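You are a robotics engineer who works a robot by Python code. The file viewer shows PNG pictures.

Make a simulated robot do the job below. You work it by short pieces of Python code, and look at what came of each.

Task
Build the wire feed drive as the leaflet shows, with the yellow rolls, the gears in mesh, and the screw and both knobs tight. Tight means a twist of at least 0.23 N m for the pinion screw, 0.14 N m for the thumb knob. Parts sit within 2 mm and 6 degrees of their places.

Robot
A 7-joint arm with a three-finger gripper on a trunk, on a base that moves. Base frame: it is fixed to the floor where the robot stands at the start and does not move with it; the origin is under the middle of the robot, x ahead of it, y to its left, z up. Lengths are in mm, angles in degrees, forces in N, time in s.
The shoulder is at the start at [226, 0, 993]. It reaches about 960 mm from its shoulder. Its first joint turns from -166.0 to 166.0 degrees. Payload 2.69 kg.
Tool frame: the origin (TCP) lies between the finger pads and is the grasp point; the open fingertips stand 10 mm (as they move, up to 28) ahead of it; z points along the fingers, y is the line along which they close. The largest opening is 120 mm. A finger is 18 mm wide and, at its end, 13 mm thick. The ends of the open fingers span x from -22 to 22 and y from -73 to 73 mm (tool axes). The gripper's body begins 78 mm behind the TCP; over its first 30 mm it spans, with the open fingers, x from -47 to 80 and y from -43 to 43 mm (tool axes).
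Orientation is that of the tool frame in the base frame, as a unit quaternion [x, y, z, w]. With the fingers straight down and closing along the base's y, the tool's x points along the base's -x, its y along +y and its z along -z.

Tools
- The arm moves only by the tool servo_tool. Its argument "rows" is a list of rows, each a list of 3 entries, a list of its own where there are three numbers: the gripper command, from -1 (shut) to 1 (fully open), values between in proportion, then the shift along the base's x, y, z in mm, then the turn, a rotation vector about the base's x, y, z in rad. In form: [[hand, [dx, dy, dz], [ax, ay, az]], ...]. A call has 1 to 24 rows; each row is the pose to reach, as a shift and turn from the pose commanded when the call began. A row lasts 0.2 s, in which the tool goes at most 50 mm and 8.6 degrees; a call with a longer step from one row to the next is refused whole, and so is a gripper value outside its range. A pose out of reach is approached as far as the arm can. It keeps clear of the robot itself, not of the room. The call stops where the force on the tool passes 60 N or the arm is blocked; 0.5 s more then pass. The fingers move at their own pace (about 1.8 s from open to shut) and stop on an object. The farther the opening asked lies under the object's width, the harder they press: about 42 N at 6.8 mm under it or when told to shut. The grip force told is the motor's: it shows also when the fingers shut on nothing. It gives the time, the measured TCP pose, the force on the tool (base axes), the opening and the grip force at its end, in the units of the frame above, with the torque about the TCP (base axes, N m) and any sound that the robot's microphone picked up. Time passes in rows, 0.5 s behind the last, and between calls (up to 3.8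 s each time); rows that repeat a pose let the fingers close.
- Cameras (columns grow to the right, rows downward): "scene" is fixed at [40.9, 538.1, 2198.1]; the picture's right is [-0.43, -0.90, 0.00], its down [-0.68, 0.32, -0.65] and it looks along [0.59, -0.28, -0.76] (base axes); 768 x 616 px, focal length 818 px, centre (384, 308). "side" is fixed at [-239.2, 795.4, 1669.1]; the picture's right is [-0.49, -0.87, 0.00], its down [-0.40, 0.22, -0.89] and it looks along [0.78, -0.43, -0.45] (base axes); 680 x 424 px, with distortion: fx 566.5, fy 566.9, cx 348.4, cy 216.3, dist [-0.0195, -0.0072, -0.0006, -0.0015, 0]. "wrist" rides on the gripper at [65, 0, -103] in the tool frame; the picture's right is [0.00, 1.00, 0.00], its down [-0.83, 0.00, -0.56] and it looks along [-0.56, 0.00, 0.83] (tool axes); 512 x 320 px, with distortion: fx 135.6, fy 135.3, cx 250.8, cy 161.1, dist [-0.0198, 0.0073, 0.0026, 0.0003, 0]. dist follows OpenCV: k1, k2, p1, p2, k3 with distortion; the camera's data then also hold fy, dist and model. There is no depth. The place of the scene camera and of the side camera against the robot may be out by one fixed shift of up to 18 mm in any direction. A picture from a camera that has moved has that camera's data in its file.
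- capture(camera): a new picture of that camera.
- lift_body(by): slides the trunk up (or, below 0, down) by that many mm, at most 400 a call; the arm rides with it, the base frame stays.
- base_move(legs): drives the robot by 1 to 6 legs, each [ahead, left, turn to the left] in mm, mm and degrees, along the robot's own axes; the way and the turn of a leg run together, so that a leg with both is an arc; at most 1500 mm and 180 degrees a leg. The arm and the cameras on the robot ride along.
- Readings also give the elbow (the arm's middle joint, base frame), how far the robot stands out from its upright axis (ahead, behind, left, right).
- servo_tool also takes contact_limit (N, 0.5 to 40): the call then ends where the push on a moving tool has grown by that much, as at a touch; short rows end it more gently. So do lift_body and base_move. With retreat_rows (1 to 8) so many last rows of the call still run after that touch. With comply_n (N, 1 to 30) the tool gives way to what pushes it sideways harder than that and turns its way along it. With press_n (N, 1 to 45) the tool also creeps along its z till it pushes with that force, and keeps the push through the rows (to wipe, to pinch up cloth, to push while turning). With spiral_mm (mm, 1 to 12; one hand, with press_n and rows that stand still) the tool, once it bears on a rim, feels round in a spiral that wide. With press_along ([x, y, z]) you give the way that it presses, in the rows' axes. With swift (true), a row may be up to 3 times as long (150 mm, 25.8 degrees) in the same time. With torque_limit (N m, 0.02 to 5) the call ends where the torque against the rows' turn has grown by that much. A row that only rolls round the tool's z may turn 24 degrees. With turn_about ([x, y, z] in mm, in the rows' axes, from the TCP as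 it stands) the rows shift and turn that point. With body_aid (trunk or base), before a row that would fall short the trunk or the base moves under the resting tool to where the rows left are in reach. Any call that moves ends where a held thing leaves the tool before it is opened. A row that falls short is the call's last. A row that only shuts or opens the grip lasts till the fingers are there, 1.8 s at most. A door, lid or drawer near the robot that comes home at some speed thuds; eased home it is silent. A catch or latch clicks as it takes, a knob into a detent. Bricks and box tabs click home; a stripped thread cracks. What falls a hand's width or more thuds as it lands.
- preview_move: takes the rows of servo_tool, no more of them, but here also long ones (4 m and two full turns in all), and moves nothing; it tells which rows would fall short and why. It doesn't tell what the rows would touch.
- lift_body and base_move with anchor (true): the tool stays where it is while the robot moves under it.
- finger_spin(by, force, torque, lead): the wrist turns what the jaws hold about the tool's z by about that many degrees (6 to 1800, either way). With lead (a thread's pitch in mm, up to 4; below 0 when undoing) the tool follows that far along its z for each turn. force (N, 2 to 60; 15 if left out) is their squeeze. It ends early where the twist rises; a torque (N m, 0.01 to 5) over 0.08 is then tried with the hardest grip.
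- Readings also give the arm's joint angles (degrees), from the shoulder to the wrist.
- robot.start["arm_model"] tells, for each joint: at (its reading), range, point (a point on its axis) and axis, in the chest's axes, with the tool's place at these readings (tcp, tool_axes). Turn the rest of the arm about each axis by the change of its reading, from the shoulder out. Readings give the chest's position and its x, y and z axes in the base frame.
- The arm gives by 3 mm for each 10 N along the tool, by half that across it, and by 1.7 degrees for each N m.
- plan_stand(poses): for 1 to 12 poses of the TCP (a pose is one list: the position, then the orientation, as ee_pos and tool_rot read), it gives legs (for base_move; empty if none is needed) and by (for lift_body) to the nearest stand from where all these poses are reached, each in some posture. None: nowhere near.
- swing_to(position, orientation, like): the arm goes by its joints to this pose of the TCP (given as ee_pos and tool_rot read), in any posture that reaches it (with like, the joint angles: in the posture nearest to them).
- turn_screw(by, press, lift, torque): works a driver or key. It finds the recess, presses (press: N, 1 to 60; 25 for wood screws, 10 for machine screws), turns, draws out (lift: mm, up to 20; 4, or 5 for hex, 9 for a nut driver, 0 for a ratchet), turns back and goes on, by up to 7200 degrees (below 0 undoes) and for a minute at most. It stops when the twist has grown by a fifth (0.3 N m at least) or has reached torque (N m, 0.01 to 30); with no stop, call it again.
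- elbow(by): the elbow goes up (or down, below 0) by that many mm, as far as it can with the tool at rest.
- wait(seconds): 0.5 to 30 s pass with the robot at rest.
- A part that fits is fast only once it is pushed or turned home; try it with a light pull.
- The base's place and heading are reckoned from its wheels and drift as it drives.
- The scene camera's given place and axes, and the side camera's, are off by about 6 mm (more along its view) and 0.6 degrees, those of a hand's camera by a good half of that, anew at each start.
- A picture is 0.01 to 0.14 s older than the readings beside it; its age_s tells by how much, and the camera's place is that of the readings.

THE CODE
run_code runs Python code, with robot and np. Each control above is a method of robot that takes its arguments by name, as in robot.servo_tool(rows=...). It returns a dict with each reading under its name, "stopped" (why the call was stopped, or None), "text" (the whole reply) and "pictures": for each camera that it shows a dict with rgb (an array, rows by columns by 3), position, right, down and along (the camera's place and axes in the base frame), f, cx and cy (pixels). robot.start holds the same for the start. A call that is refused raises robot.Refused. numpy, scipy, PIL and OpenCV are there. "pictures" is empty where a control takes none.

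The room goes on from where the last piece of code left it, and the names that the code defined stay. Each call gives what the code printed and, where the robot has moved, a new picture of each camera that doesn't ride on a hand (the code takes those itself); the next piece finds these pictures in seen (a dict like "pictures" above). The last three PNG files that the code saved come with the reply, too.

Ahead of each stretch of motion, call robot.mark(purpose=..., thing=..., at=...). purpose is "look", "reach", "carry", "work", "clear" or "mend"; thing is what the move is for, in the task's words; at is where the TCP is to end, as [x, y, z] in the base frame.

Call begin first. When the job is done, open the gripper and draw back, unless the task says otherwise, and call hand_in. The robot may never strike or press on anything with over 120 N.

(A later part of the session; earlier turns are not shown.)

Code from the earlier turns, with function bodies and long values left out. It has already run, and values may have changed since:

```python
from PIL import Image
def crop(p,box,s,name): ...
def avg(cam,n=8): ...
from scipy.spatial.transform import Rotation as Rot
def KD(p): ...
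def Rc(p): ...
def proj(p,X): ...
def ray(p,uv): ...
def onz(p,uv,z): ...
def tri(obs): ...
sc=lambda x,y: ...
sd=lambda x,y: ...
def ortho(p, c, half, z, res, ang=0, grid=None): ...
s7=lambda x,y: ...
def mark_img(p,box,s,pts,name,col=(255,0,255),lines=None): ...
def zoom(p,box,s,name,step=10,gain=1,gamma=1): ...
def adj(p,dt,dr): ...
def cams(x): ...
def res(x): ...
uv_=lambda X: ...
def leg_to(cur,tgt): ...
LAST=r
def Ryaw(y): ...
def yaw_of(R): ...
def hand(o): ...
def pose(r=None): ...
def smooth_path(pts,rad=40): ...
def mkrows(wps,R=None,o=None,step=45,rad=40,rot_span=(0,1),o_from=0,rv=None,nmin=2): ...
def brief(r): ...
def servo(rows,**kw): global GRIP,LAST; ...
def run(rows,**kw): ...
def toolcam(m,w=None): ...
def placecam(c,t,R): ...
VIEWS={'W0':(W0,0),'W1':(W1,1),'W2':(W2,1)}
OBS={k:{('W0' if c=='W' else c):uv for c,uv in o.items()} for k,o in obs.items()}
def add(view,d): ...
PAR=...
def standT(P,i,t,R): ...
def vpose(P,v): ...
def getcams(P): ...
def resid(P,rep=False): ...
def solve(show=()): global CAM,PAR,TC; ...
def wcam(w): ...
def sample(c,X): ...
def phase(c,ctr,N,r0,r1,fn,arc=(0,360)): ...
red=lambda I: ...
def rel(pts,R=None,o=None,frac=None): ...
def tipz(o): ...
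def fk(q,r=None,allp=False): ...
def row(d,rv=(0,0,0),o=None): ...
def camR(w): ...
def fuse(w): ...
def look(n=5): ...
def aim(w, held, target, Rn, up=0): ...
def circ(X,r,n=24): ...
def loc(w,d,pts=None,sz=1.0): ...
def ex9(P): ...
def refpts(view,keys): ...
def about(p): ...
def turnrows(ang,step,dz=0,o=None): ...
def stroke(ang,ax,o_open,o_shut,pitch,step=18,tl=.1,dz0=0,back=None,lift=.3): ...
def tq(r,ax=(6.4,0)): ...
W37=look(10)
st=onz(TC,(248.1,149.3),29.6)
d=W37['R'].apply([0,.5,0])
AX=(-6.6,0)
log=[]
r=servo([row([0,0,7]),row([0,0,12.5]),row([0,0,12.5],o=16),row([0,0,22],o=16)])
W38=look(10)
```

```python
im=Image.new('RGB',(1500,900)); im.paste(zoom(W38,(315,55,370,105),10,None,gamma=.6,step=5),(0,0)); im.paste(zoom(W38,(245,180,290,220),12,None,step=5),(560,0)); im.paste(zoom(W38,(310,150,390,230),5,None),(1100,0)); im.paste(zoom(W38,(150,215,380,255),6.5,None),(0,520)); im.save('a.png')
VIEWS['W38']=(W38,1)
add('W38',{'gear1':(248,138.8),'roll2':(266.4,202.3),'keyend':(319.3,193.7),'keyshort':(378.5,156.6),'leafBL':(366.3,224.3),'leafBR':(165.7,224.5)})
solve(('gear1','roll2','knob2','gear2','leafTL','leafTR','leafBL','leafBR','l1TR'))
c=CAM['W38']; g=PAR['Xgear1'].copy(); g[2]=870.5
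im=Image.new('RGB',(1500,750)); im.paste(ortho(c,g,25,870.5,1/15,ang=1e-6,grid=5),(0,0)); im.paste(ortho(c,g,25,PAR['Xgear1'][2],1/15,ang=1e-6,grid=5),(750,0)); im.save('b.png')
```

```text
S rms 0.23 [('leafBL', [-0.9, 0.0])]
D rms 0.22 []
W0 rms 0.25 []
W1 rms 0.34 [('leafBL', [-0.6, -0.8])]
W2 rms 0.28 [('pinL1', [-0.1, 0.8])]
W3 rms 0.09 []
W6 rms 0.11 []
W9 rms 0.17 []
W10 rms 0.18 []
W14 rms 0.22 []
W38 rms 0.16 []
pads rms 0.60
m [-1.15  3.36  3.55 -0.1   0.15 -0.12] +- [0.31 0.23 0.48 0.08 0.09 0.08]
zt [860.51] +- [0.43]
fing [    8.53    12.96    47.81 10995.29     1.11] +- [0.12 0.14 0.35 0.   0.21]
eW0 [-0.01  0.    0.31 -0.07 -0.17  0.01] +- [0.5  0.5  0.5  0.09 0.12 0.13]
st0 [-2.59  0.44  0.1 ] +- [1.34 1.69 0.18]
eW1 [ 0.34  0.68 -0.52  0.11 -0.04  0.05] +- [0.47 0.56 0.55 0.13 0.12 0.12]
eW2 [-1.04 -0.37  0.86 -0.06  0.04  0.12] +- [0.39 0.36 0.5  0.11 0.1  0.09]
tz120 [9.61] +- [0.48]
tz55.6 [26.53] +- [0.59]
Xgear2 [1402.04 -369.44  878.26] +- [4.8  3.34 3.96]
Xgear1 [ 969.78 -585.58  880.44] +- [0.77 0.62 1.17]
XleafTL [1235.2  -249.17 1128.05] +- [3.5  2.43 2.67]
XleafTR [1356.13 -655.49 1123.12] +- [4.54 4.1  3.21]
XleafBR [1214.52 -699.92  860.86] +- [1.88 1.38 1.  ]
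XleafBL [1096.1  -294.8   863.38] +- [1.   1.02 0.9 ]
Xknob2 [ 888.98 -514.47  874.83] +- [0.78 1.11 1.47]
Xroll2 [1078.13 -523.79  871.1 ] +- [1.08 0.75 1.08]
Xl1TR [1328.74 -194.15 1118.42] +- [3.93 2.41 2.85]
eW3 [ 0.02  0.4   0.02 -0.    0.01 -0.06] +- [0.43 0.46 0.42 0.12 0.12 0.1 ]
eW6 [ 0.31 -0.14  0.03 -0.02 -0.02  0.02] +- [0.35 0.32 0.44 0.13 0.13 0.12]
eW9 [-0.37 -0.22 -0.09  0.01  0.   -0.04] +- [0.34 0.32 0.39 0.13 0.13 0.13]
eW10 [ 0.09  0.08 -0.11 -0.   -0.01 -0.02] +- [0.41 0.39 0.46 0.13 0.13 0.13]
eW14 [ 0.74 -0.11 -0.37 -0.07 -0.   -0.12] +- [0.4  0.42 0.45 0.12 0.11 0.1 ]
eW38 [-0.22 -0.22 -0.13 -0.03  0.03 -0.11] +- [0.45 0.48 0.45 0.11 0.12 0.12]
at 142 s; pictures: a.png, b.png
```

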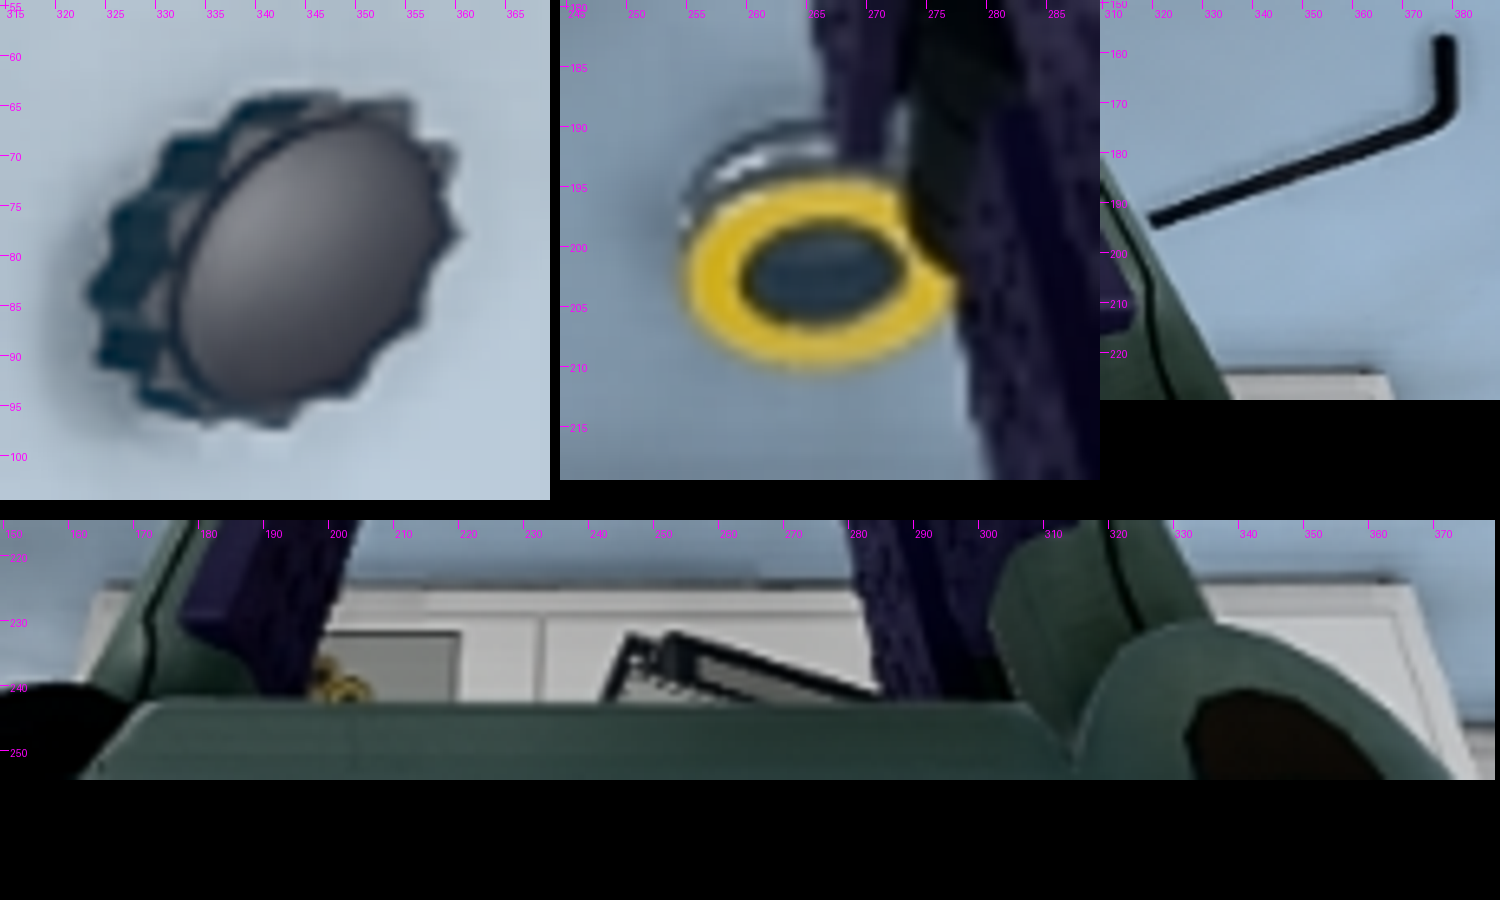

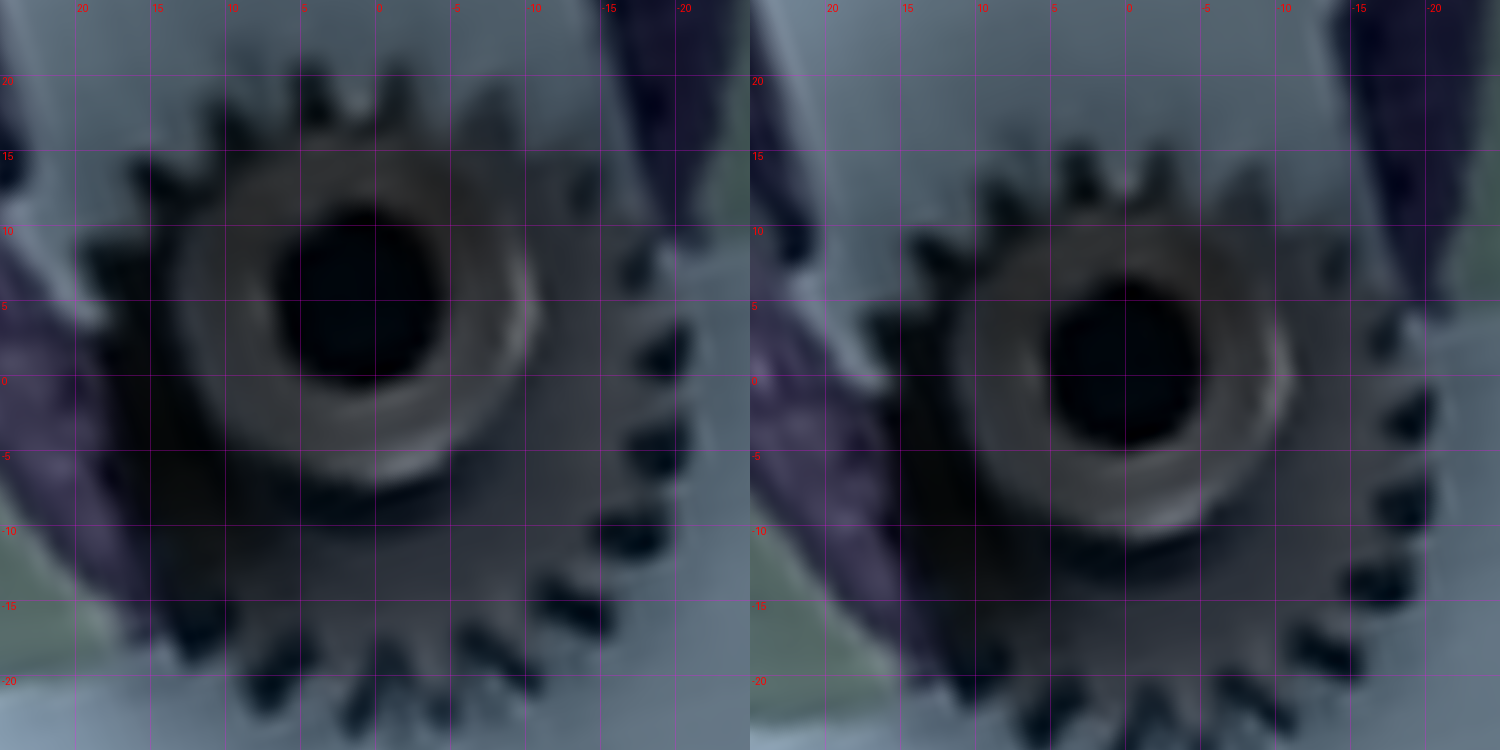

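```python
t,R=vpose(PAR,'W38'); st=onz(TC,(248,138.8),t[2]-882); print(st)
d=R.apply(st)-R.apply([0,.4,0]); d[2]=900.3-t[2]; print(d)
r=servo([row(d*[1,1,.6]),row(d*[1,1,.92]),row(d),row(d,o=15.5)])
W39=look(10); zoom(W39,(212,110,282,180),14,'b.png',gamma=.6,step=5)
```

```text
[ 0.34  0.59 41.79]
[ -0.21   0.18 -23.49]
t 143.7 pos [970.2, -586.9, 900.5] yaw 15.5 tilt [-0.02  0.11] F [-0.1, -0.1, -0.2] M [-0.01, -0.02, 0.0] open 21.1 gf 24.9 
   q [112.5, 97.1, -83.0, 84.1, 96.6, -97.7, -27.0] elbow [626.9, -482.6, 1083.2] stopped: None
   >> joints allow a turn about the tool's z of: [200.0, -140.0]
look: tcp [ 969.51 -586.96  900.41] yaw 15.50 tilt [0.06 0.19]
at 144 s; pictures: scene, side, b.png
```

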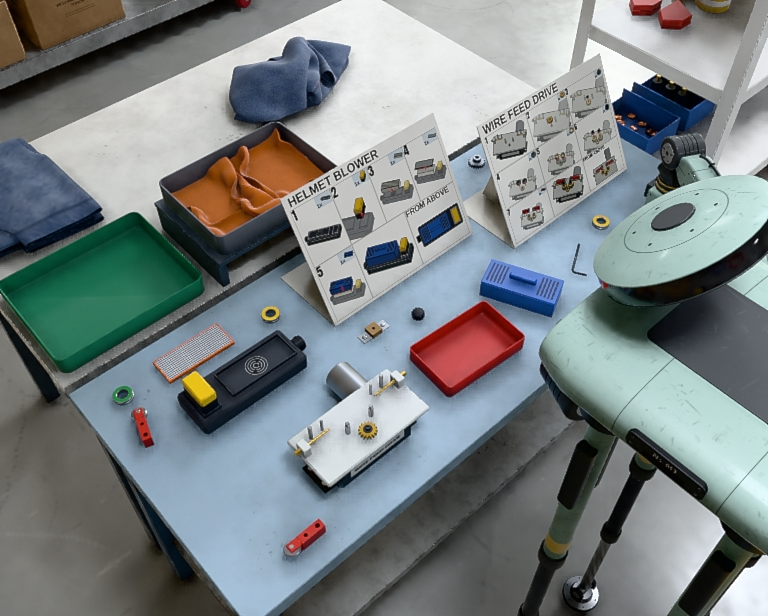

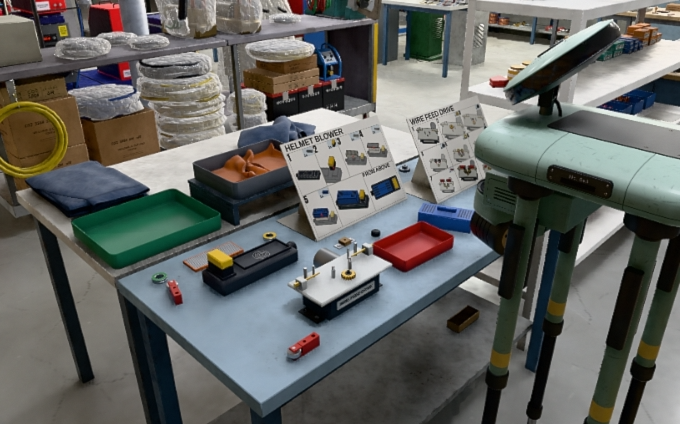

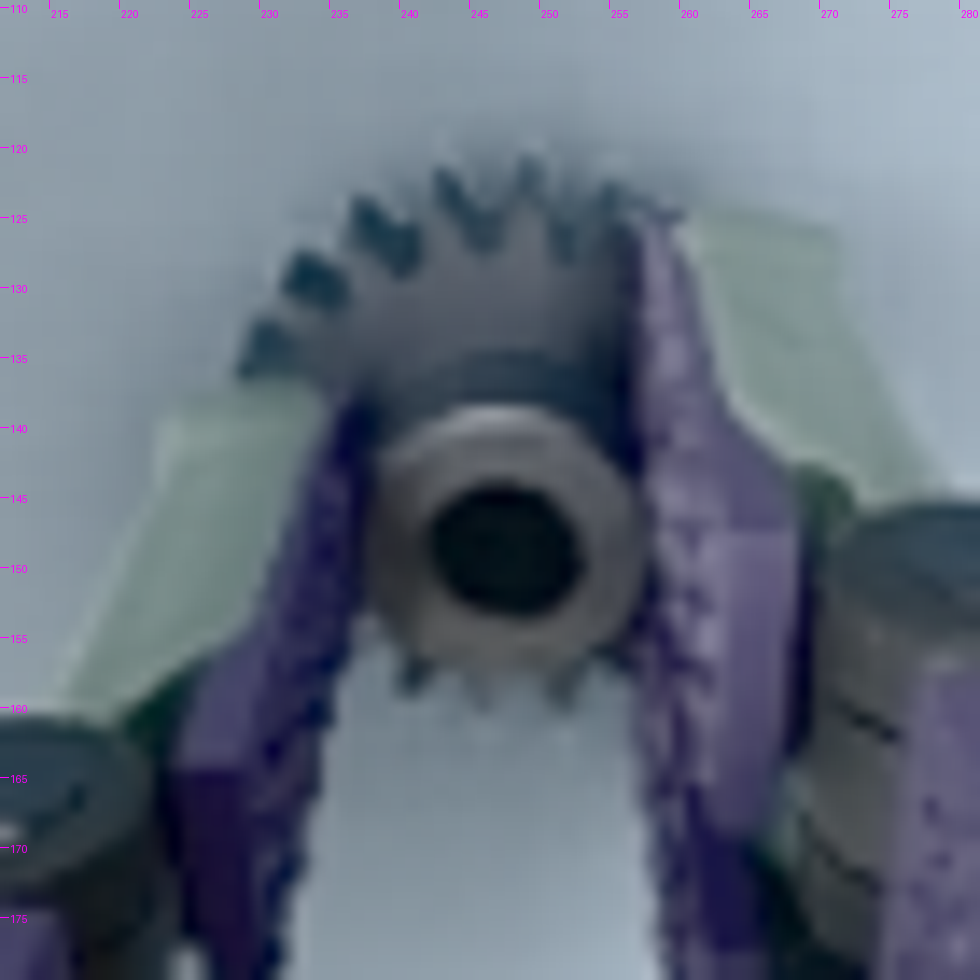

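```python
HG=onz(TC,(247.6,148.6),17.9); print(HG)
def toothph(c0,pts,N=20):
    a=[np.degrees(np.arctan2(*(onz(TC,uv,z)-c0)[1::-1])) for uv,z in pts]; print([round(x%(360/N),1) for x in a],[np.linalg.norm((onz(TC,uv,z)-c0)[:2]).round(1) for uv,z in pts])
    return np.degrees(np.angle(np.exp(1j*N*np.radians(a)).mean()))/N
ph=toothph(HG,[((249.3,120.7),39.9),((243.3,121.6),39.9),((246,160.3),29.9),((251.6,160),29.9),((240.5,159),29.9)]); print(ph)
PIN=18.0
def meshyaw(post,ph,near):
    d=PAR['X'+post]-PAR['Xshaft']; al=np.degrees(np.arctan2(d[1],d[0])); dl=(PIN+11.25-al+11.25)%22.5-11.25
    tooth=al+180-dl*.8; y=tooth-180+ph   # world angle of a tool angle a = yaw+180-a
    return y+18*np.round((near-y)/18)
yw=meshyaw('postL',ph,66); print(yw)
R=Ryaw(yw); p=PAR['XpostL']-R.apply([HG[0],HG[1],0]); p[2]=1011
robot.mark(purpose='carry',thing='gear',at=[float(p[0]),float(p[1]),974])
p0=pose()[0]
rows=mkrows([[p0[0],p0[1],1020],[960,-110,1040],[p[0],p[1],1042],p],R,rad=70,rot_span=(.06,.95),step=49); print(len(rows)); run(rows)
W40=look(8); zoom(W40,(0,0,512,320),3,'a.png',step=50); zoom(W40,(160,65,290,180),10,'b.png',gamma=.8,step=5)
```

```text
[ 0.61  0.57 17.9 ]
[np.float64(4.3), np.float64(4.9), np.float64(6.0), np.float64(7.0), np.float64(5.2)] [np.float64(21.0), np.float64(20.5), np.float64(21.7), np.float64(21.6), np.float64(21.6)]
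5.471072887687598
65.5200265241366
22
t 148.7 pos [769.4, 267.5, 1011.8] yaw 65.8 tilt [-0.1  -0.06] F [-0.2, 0.5, -0.2] M [-0.03, -0.01, 0.01] open 21.1 gf 25.4 
   q [6.5, 111.7, -71.0, 111.1, 117.4, -98.6, 60.6] elbow [953.3, -34.3, 1179.8] stopped: None
   >> joints allow a turn about the tool's z of: [110.0, -240.0]
look: tcp [ 769.32  267.92 1012.21] yaw 65.64 tilt [ 0.08 -0.02]
at 149 s; pictures: scene, side, a.png, b.png
```

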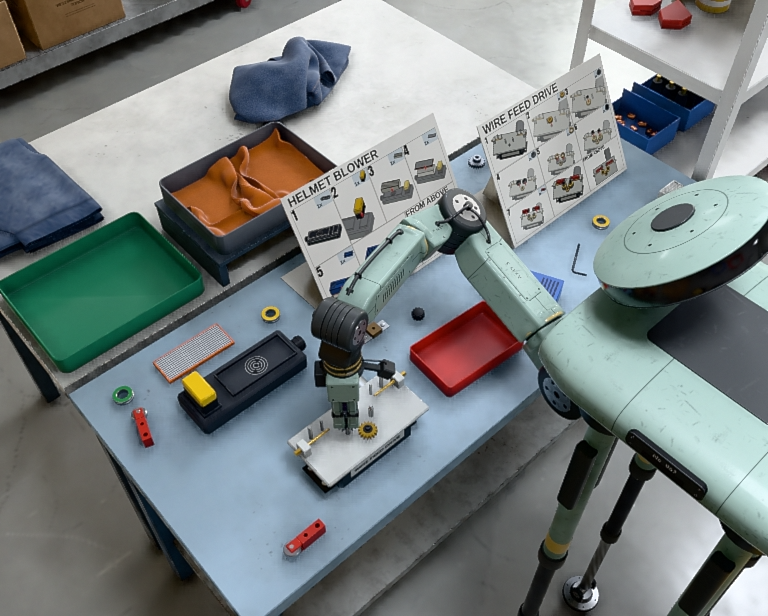

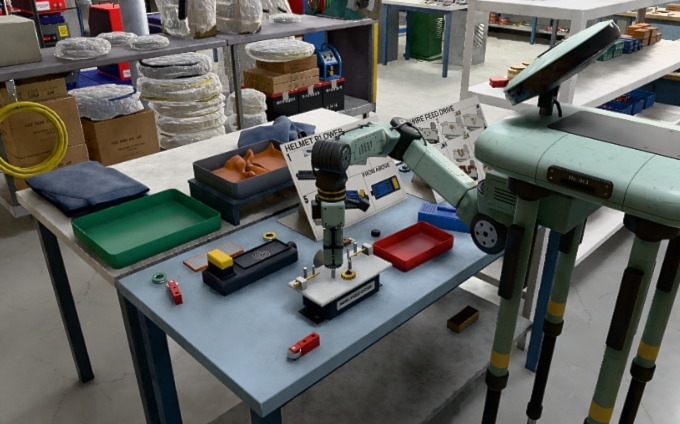

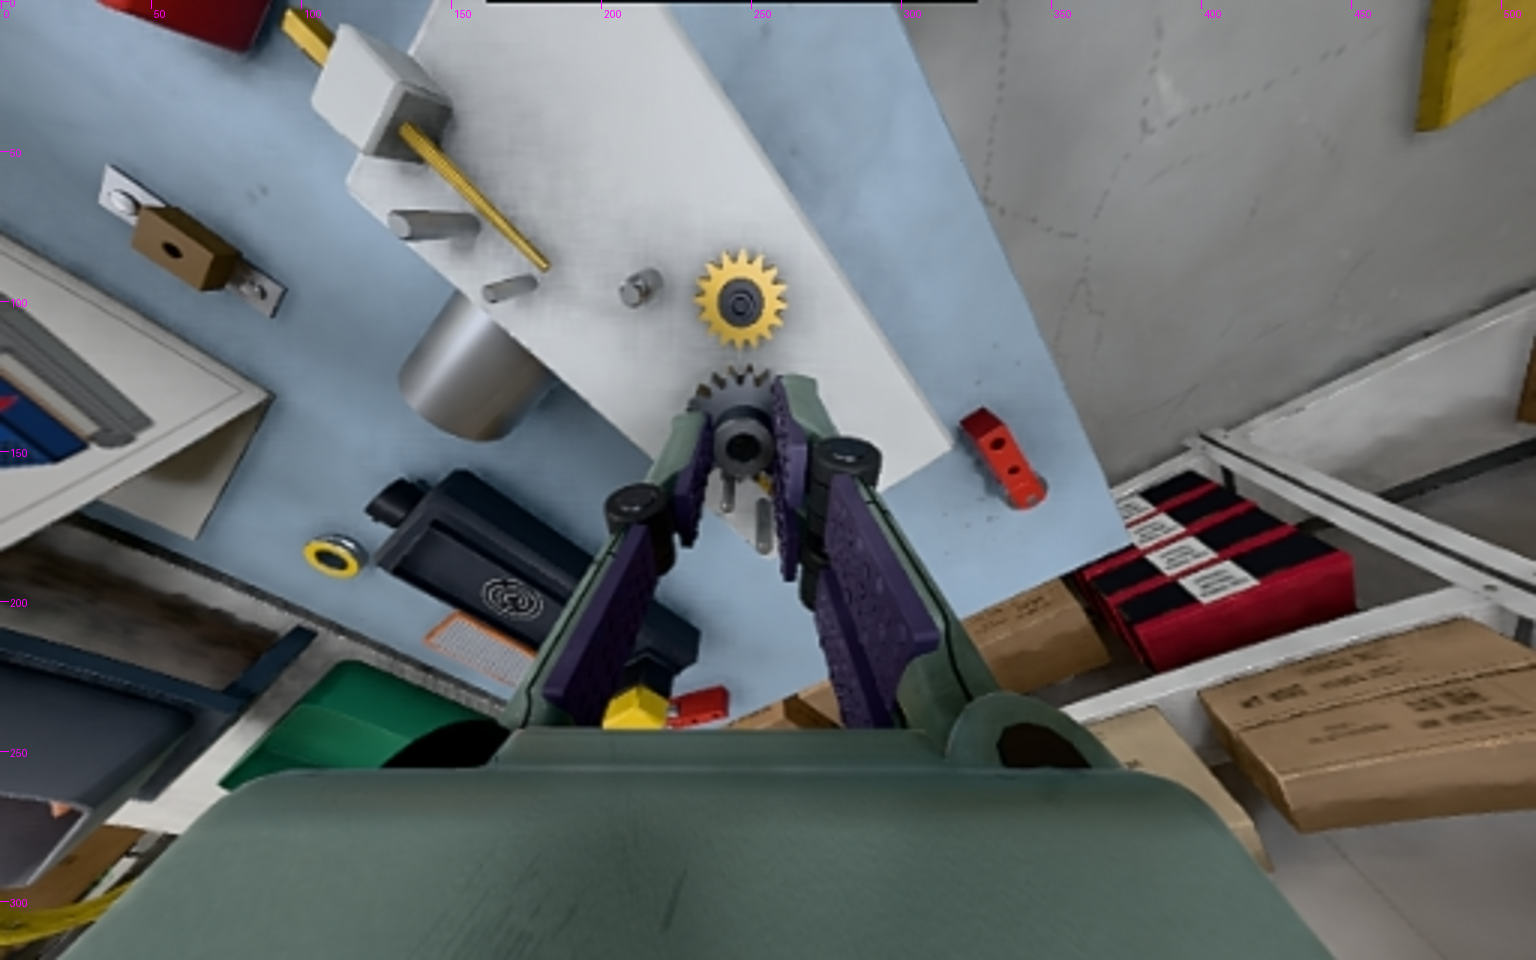

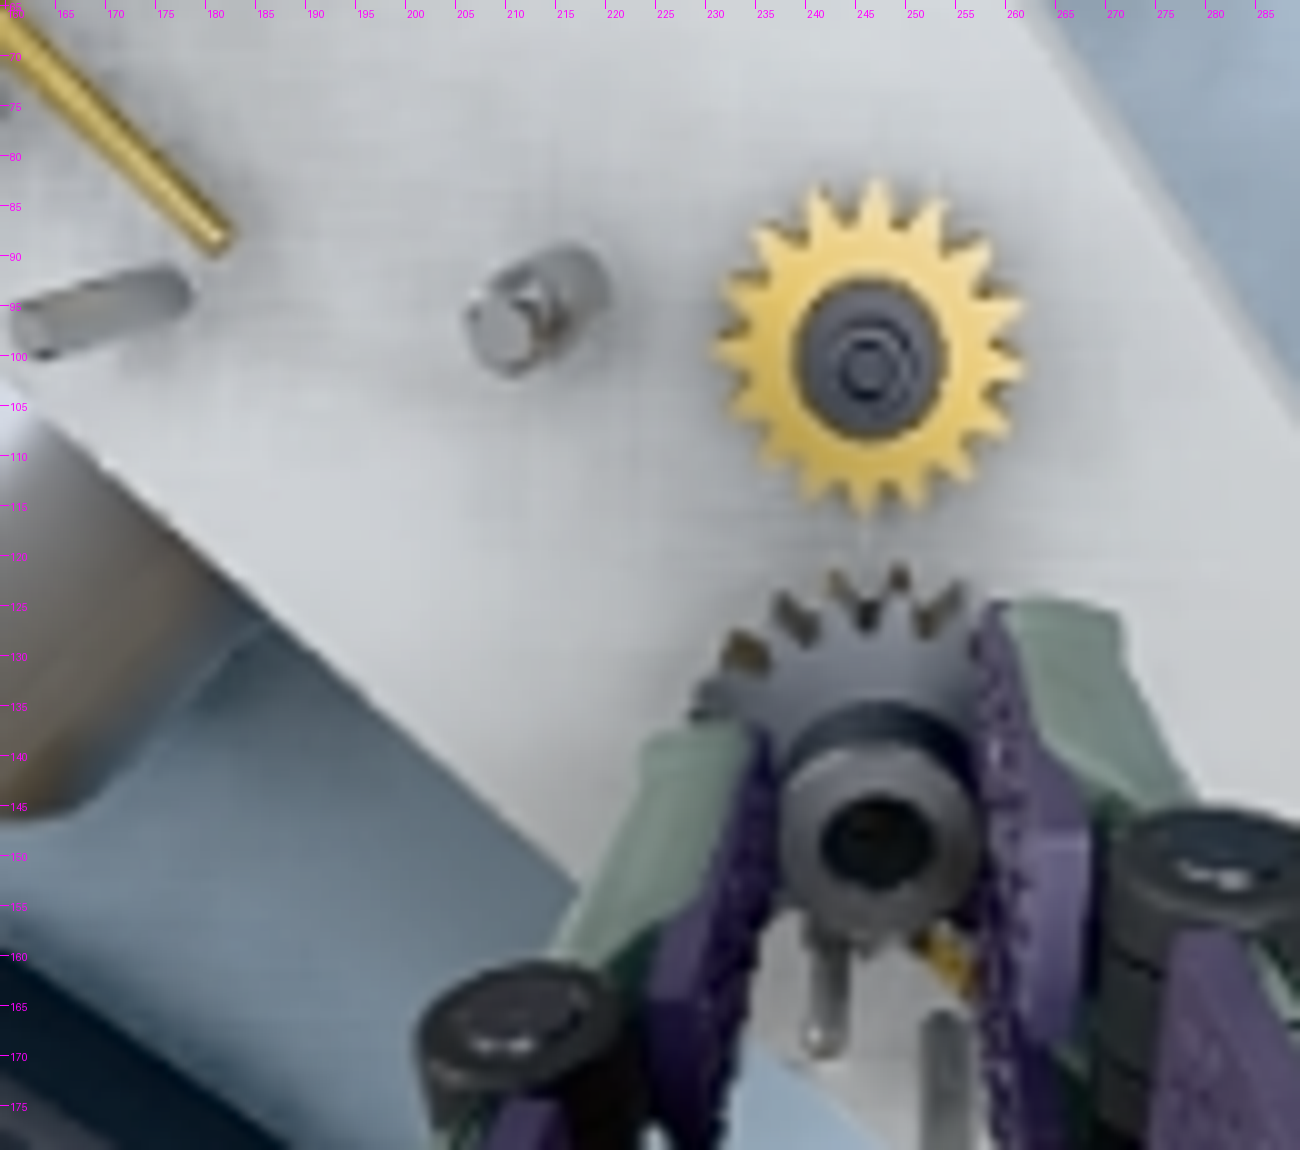

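```python
DP={k:PAR['X'+k].copy() for k in('shaft','postL','postR','pinL1','pinL2','pinR1','pinR2','wireL','wireR')}
DP['washer']=np.r_[DP['shaft'][:2],945.6]
T=loc(W40,{'washer':(246.5,100.2),'postR':(209.9,97.3),'pinR2':(162.9,97.4),'wireR':(182,89.1),'pinL2':(241.9,168.8)},DP); st=T(DP['postL']); print(st)
c=placecam(toolcam(PAR['m'],W40),W40['t2'],W40['R2']); ctr=onz(c,(246.5,100.2),945.6); ctr[2]=944.4
print('pinion phase',phase(c,ctr,16,15,17,lambda I:I[...,0]-I[...,2]))
HG=onz(TC,(247.3,148.5),17.9); print(HG)
```

```text
loc [-0.49  0.15  0.55  0.01  0.01 -0.01] res [ 0.13  0.15 -0.29 -0.1  -0.08  0.13  0.29 -0.2  -0.    0.05]
[ 0.82 -0.62 46.96]
pinion phase (np.float64(-5.1281392910692745), np.float64(12.322790423678818))
[ 0.72  0.27 17.9 ]
at 149 s; pictures: none, as the robot has not moved
```

```python
d=W40['R'].apply([.1,-.85,0]); d[2]=0; z0=W40['t2'][2]
zs=[1007,1002,998.5,996.5,994.5,991,987,985,983,980,977,975.5,974.5,973.5,972.5,971.5,970.5]
r=servo([row(d+[0,0,z-z0],[0,0,np.radians(.4)]) for z in zs],contact_limit=6)
W41=look(8); zoom(W41,(150,65,290,180),9,'b.png',gamma=.8,step=5)
```

```text
t 152.2 pos [769.8, 266.7, 975.7] yaw 66.2 tilt [-0.13 -0.22] F [-0.9, -3.1, 0.6] M [-0.04, 0.04, -0.03] open 21.1 gf 25.1 
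   q [6.7, 108.7, -74.1, 114.2, 113.8, -96.1, 61.3] elbow [960.9, -34.9, 1158.5] stopped: stopped in row 15: the force on the tool changed by as much as was asked; the commanded pose now lies on the row's line, as far along as the tool got
   >> joints allow a turn about the tool's z of: [110.0, -240.0]
   >> stopped in row 15: the force on the tool changed by as much as was asked; the commanded pose now lies on the row's line, as far along as the tool got
look: tcp [769.22 266.82 975.33] yaw 66.14 tilt [-0.02 -0.03]
at 152 s; pictures: scene, side, b.png
```

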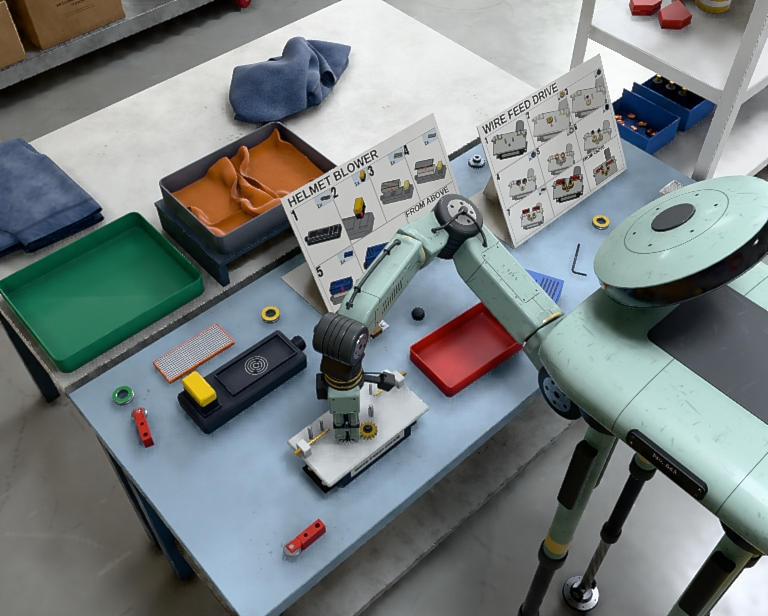

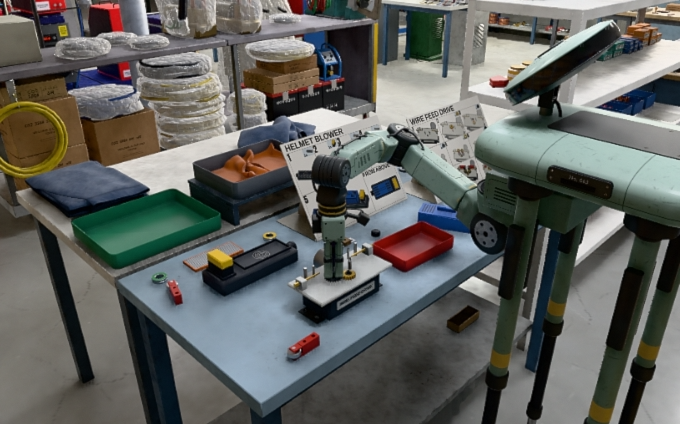

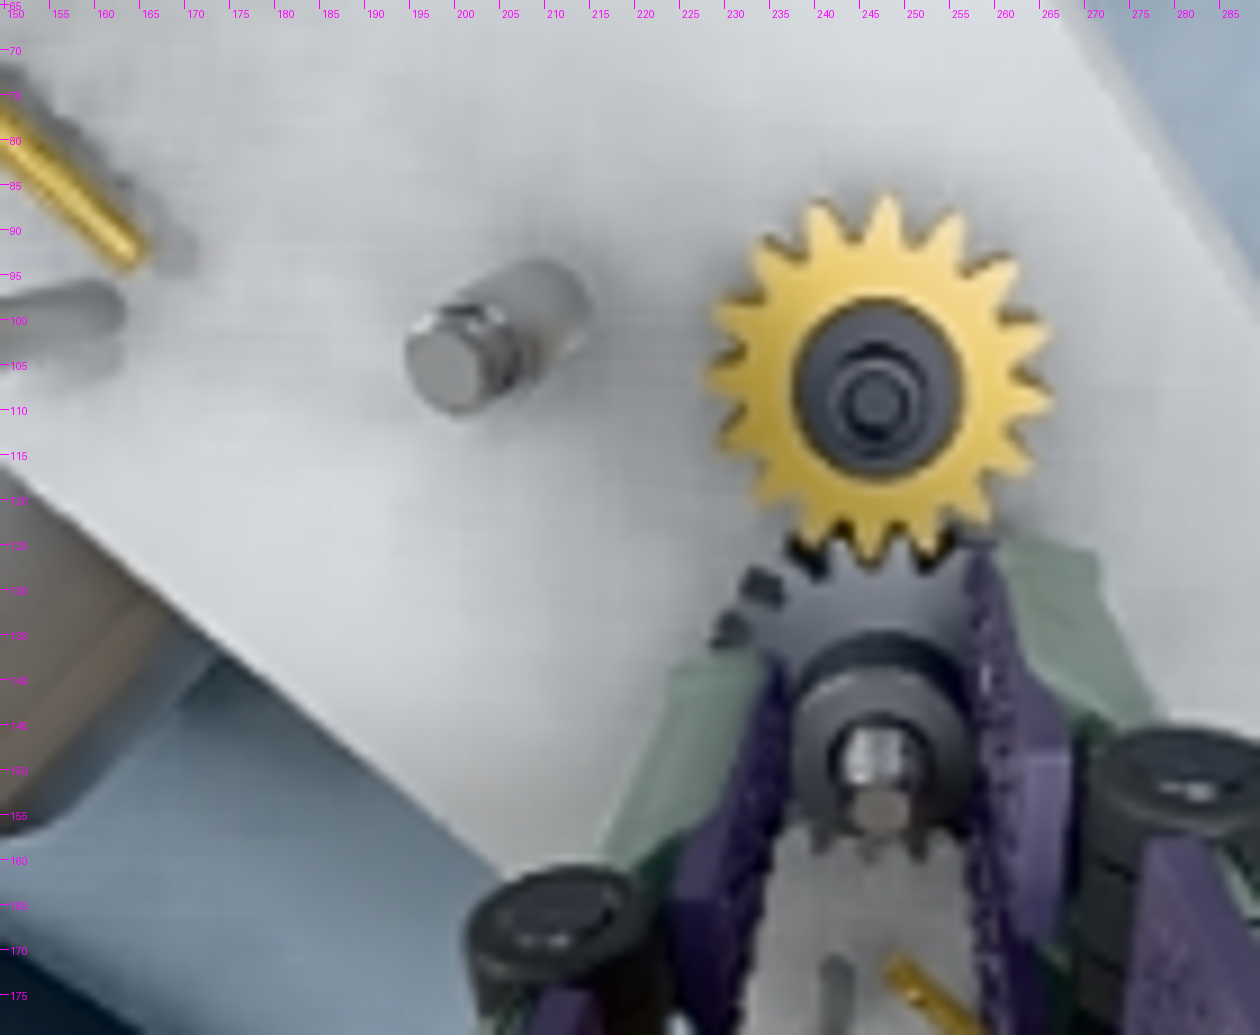

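```python
print(LAST['text'])
S41=avg('scene',4); D41=avg('side',4)
pts,ax,T_=fk(LAST['joint angles'],allp=True); print(pts,ax)
wr=pts[5]; line=[wr-ax[4]*s_ for s_ in range(0,361,40)]
mark_img(S41,(300,180,560,380),6,list(proj(CAM['S'],line))+list(proj(CAM['S'],pts)),'a.png')
mark_img(D41,(300,100,520,260),7,list(proj(CAM['D'],line))+list(proj(CAM['D'],pts)),'b.png')
b=np.array(LAST['robot x, y, heading']); Rb=Rot.from_euler('z',b[2],degrees=True)
for c,uvs in (('W38',[(323,17),(380,17)]),('W14',[(175,105.5),(184,138)]),('W6',[(341,59),(362,0)])):
    for uv in uvs: print(c,Rb.inv().apply(onz(CAM[c],uv,10)-[b[0],b[1],0]))
print('scene foot',Rb.inv().apply(onz(CAM['S'],(581,593),10)-[b[0],b[1],0]))
G2=onz(CAM['S'],OBS['gear2']['S'],882.5); print(G2,onz(CAM['D'],OBS['gear2']['D'],882.5))
for uv in [(10,30.3),(150,35.8),(250,34.8),(400,33.4),(500,28)]: print('edge',Rb.inv().apply(onz(CAM['W38'],uv,860)-[b[0],b[1],0]))
for k in ('leafTL','leafTR','leafBL','leafBR','l1TR','l1TL'): print(k,Rb.inv().apply(PAR['X'+k]-[b[0],b[1],0]))
print(Rb.inv().apply(G2-[b[0],b[1],0]))
zoom(D41,(440,0,680,424),3,'c.png',step=20)
```

```text
t: 152.2
ee_pos: [769.8, 266.7, 975.7]
tool_rot: [-0.546, 0.837, -0.001, -0.002]
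force: [-0.9, -3.1, 0.6]
moment: [-0.04, 0.04, -0.03]
opening: 21.1
grasp_force: 25.1
joint angles: [6.7, 108.7, -74.1, 114.2, 113.8, -96.1, 61.3]
elbow: [960.9, -34.9, 1158.5]
joints allow a turn about the tool's z of: [110.0, -240.0]
trunk travel left (down, up): [-611.0, 2.0]
robot x, y, heading: [417.1, -191.2, 16.1]
stands out: [638.0, 306.0, 385.0, 306.0]
chest position: [537.7, -150.7, 1034.1]
chest axes: [[0.9613, 0.2756, 0.0002], [-0.2756, 0.9613, 0.0002], [-0.0001, -0.0002, 1.0]]
stopped in row 15: the force on the tool changed by as much as was asked; the commanded pose now lies on the row's line, as far along as the tool got
[[ 633.82 -123.16 1134.12]
 [ 633.83 -123.14 1034.12]
 [ 734.76 -106.64 1068.73]
 [ 961.81  -35.03 1158.81]
 [ 918.79   74.42 1185.02]
 [ 770.93  267.81 1210.75]
 [ 770.83  267.63 1140.75]
 [ 770.58  267.22  975.35]] [[ 0.    0.   -1.  ]
 [ 0.16 -0.99 -0.  ]
 [ 0.93  0.15  0.32]
 [-0.26 -0.32  0.91]
 [-0.6   0.79  0.11]
 [ 0.79  0.61 -0.  ]
 [-0.   -0.   -1.  ]]
W38 [ 112.05 -142.73   10.  ]
W38 [114.36 157.93  10.  ]
W14 [-138.99  145.76   10.  ]
W14 [-141.51 -125.92   10.  ]
W6 [-135.09  138.85   10.  ]
W6 [-134.76 -118.37   10.  ]
scene foot [ 110.   -143.64   10.  ]
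[1397.91 -366.3   882.5 ] [1392.77 -363.87  882.5 ]
edge [ 328.37 -735.48  860.  ]
edge [ 328.96 -619.61  860.  ]
edge [ 328.83 -529.4   860.  ]
edge [ 328.33 -395.19  860.  ]
edge [ 328.75 -315.81  860.  ]
leafTL [ 769.94 -282.56 1128.05]
leafTR [ 773.44 -706.49 1123.12]
leafBL [ 623.64 -287.83  863.38]
leafBR [ 625.07 -709.9   860.86]
l1TR [ 875.07 -255.65 1118.42]
l1TL [ 881.22  163.01 1119.49]
[ 893.79 -440.23  882.5 ]
at 152 s; pictures: a.png, b.png, c.png
```

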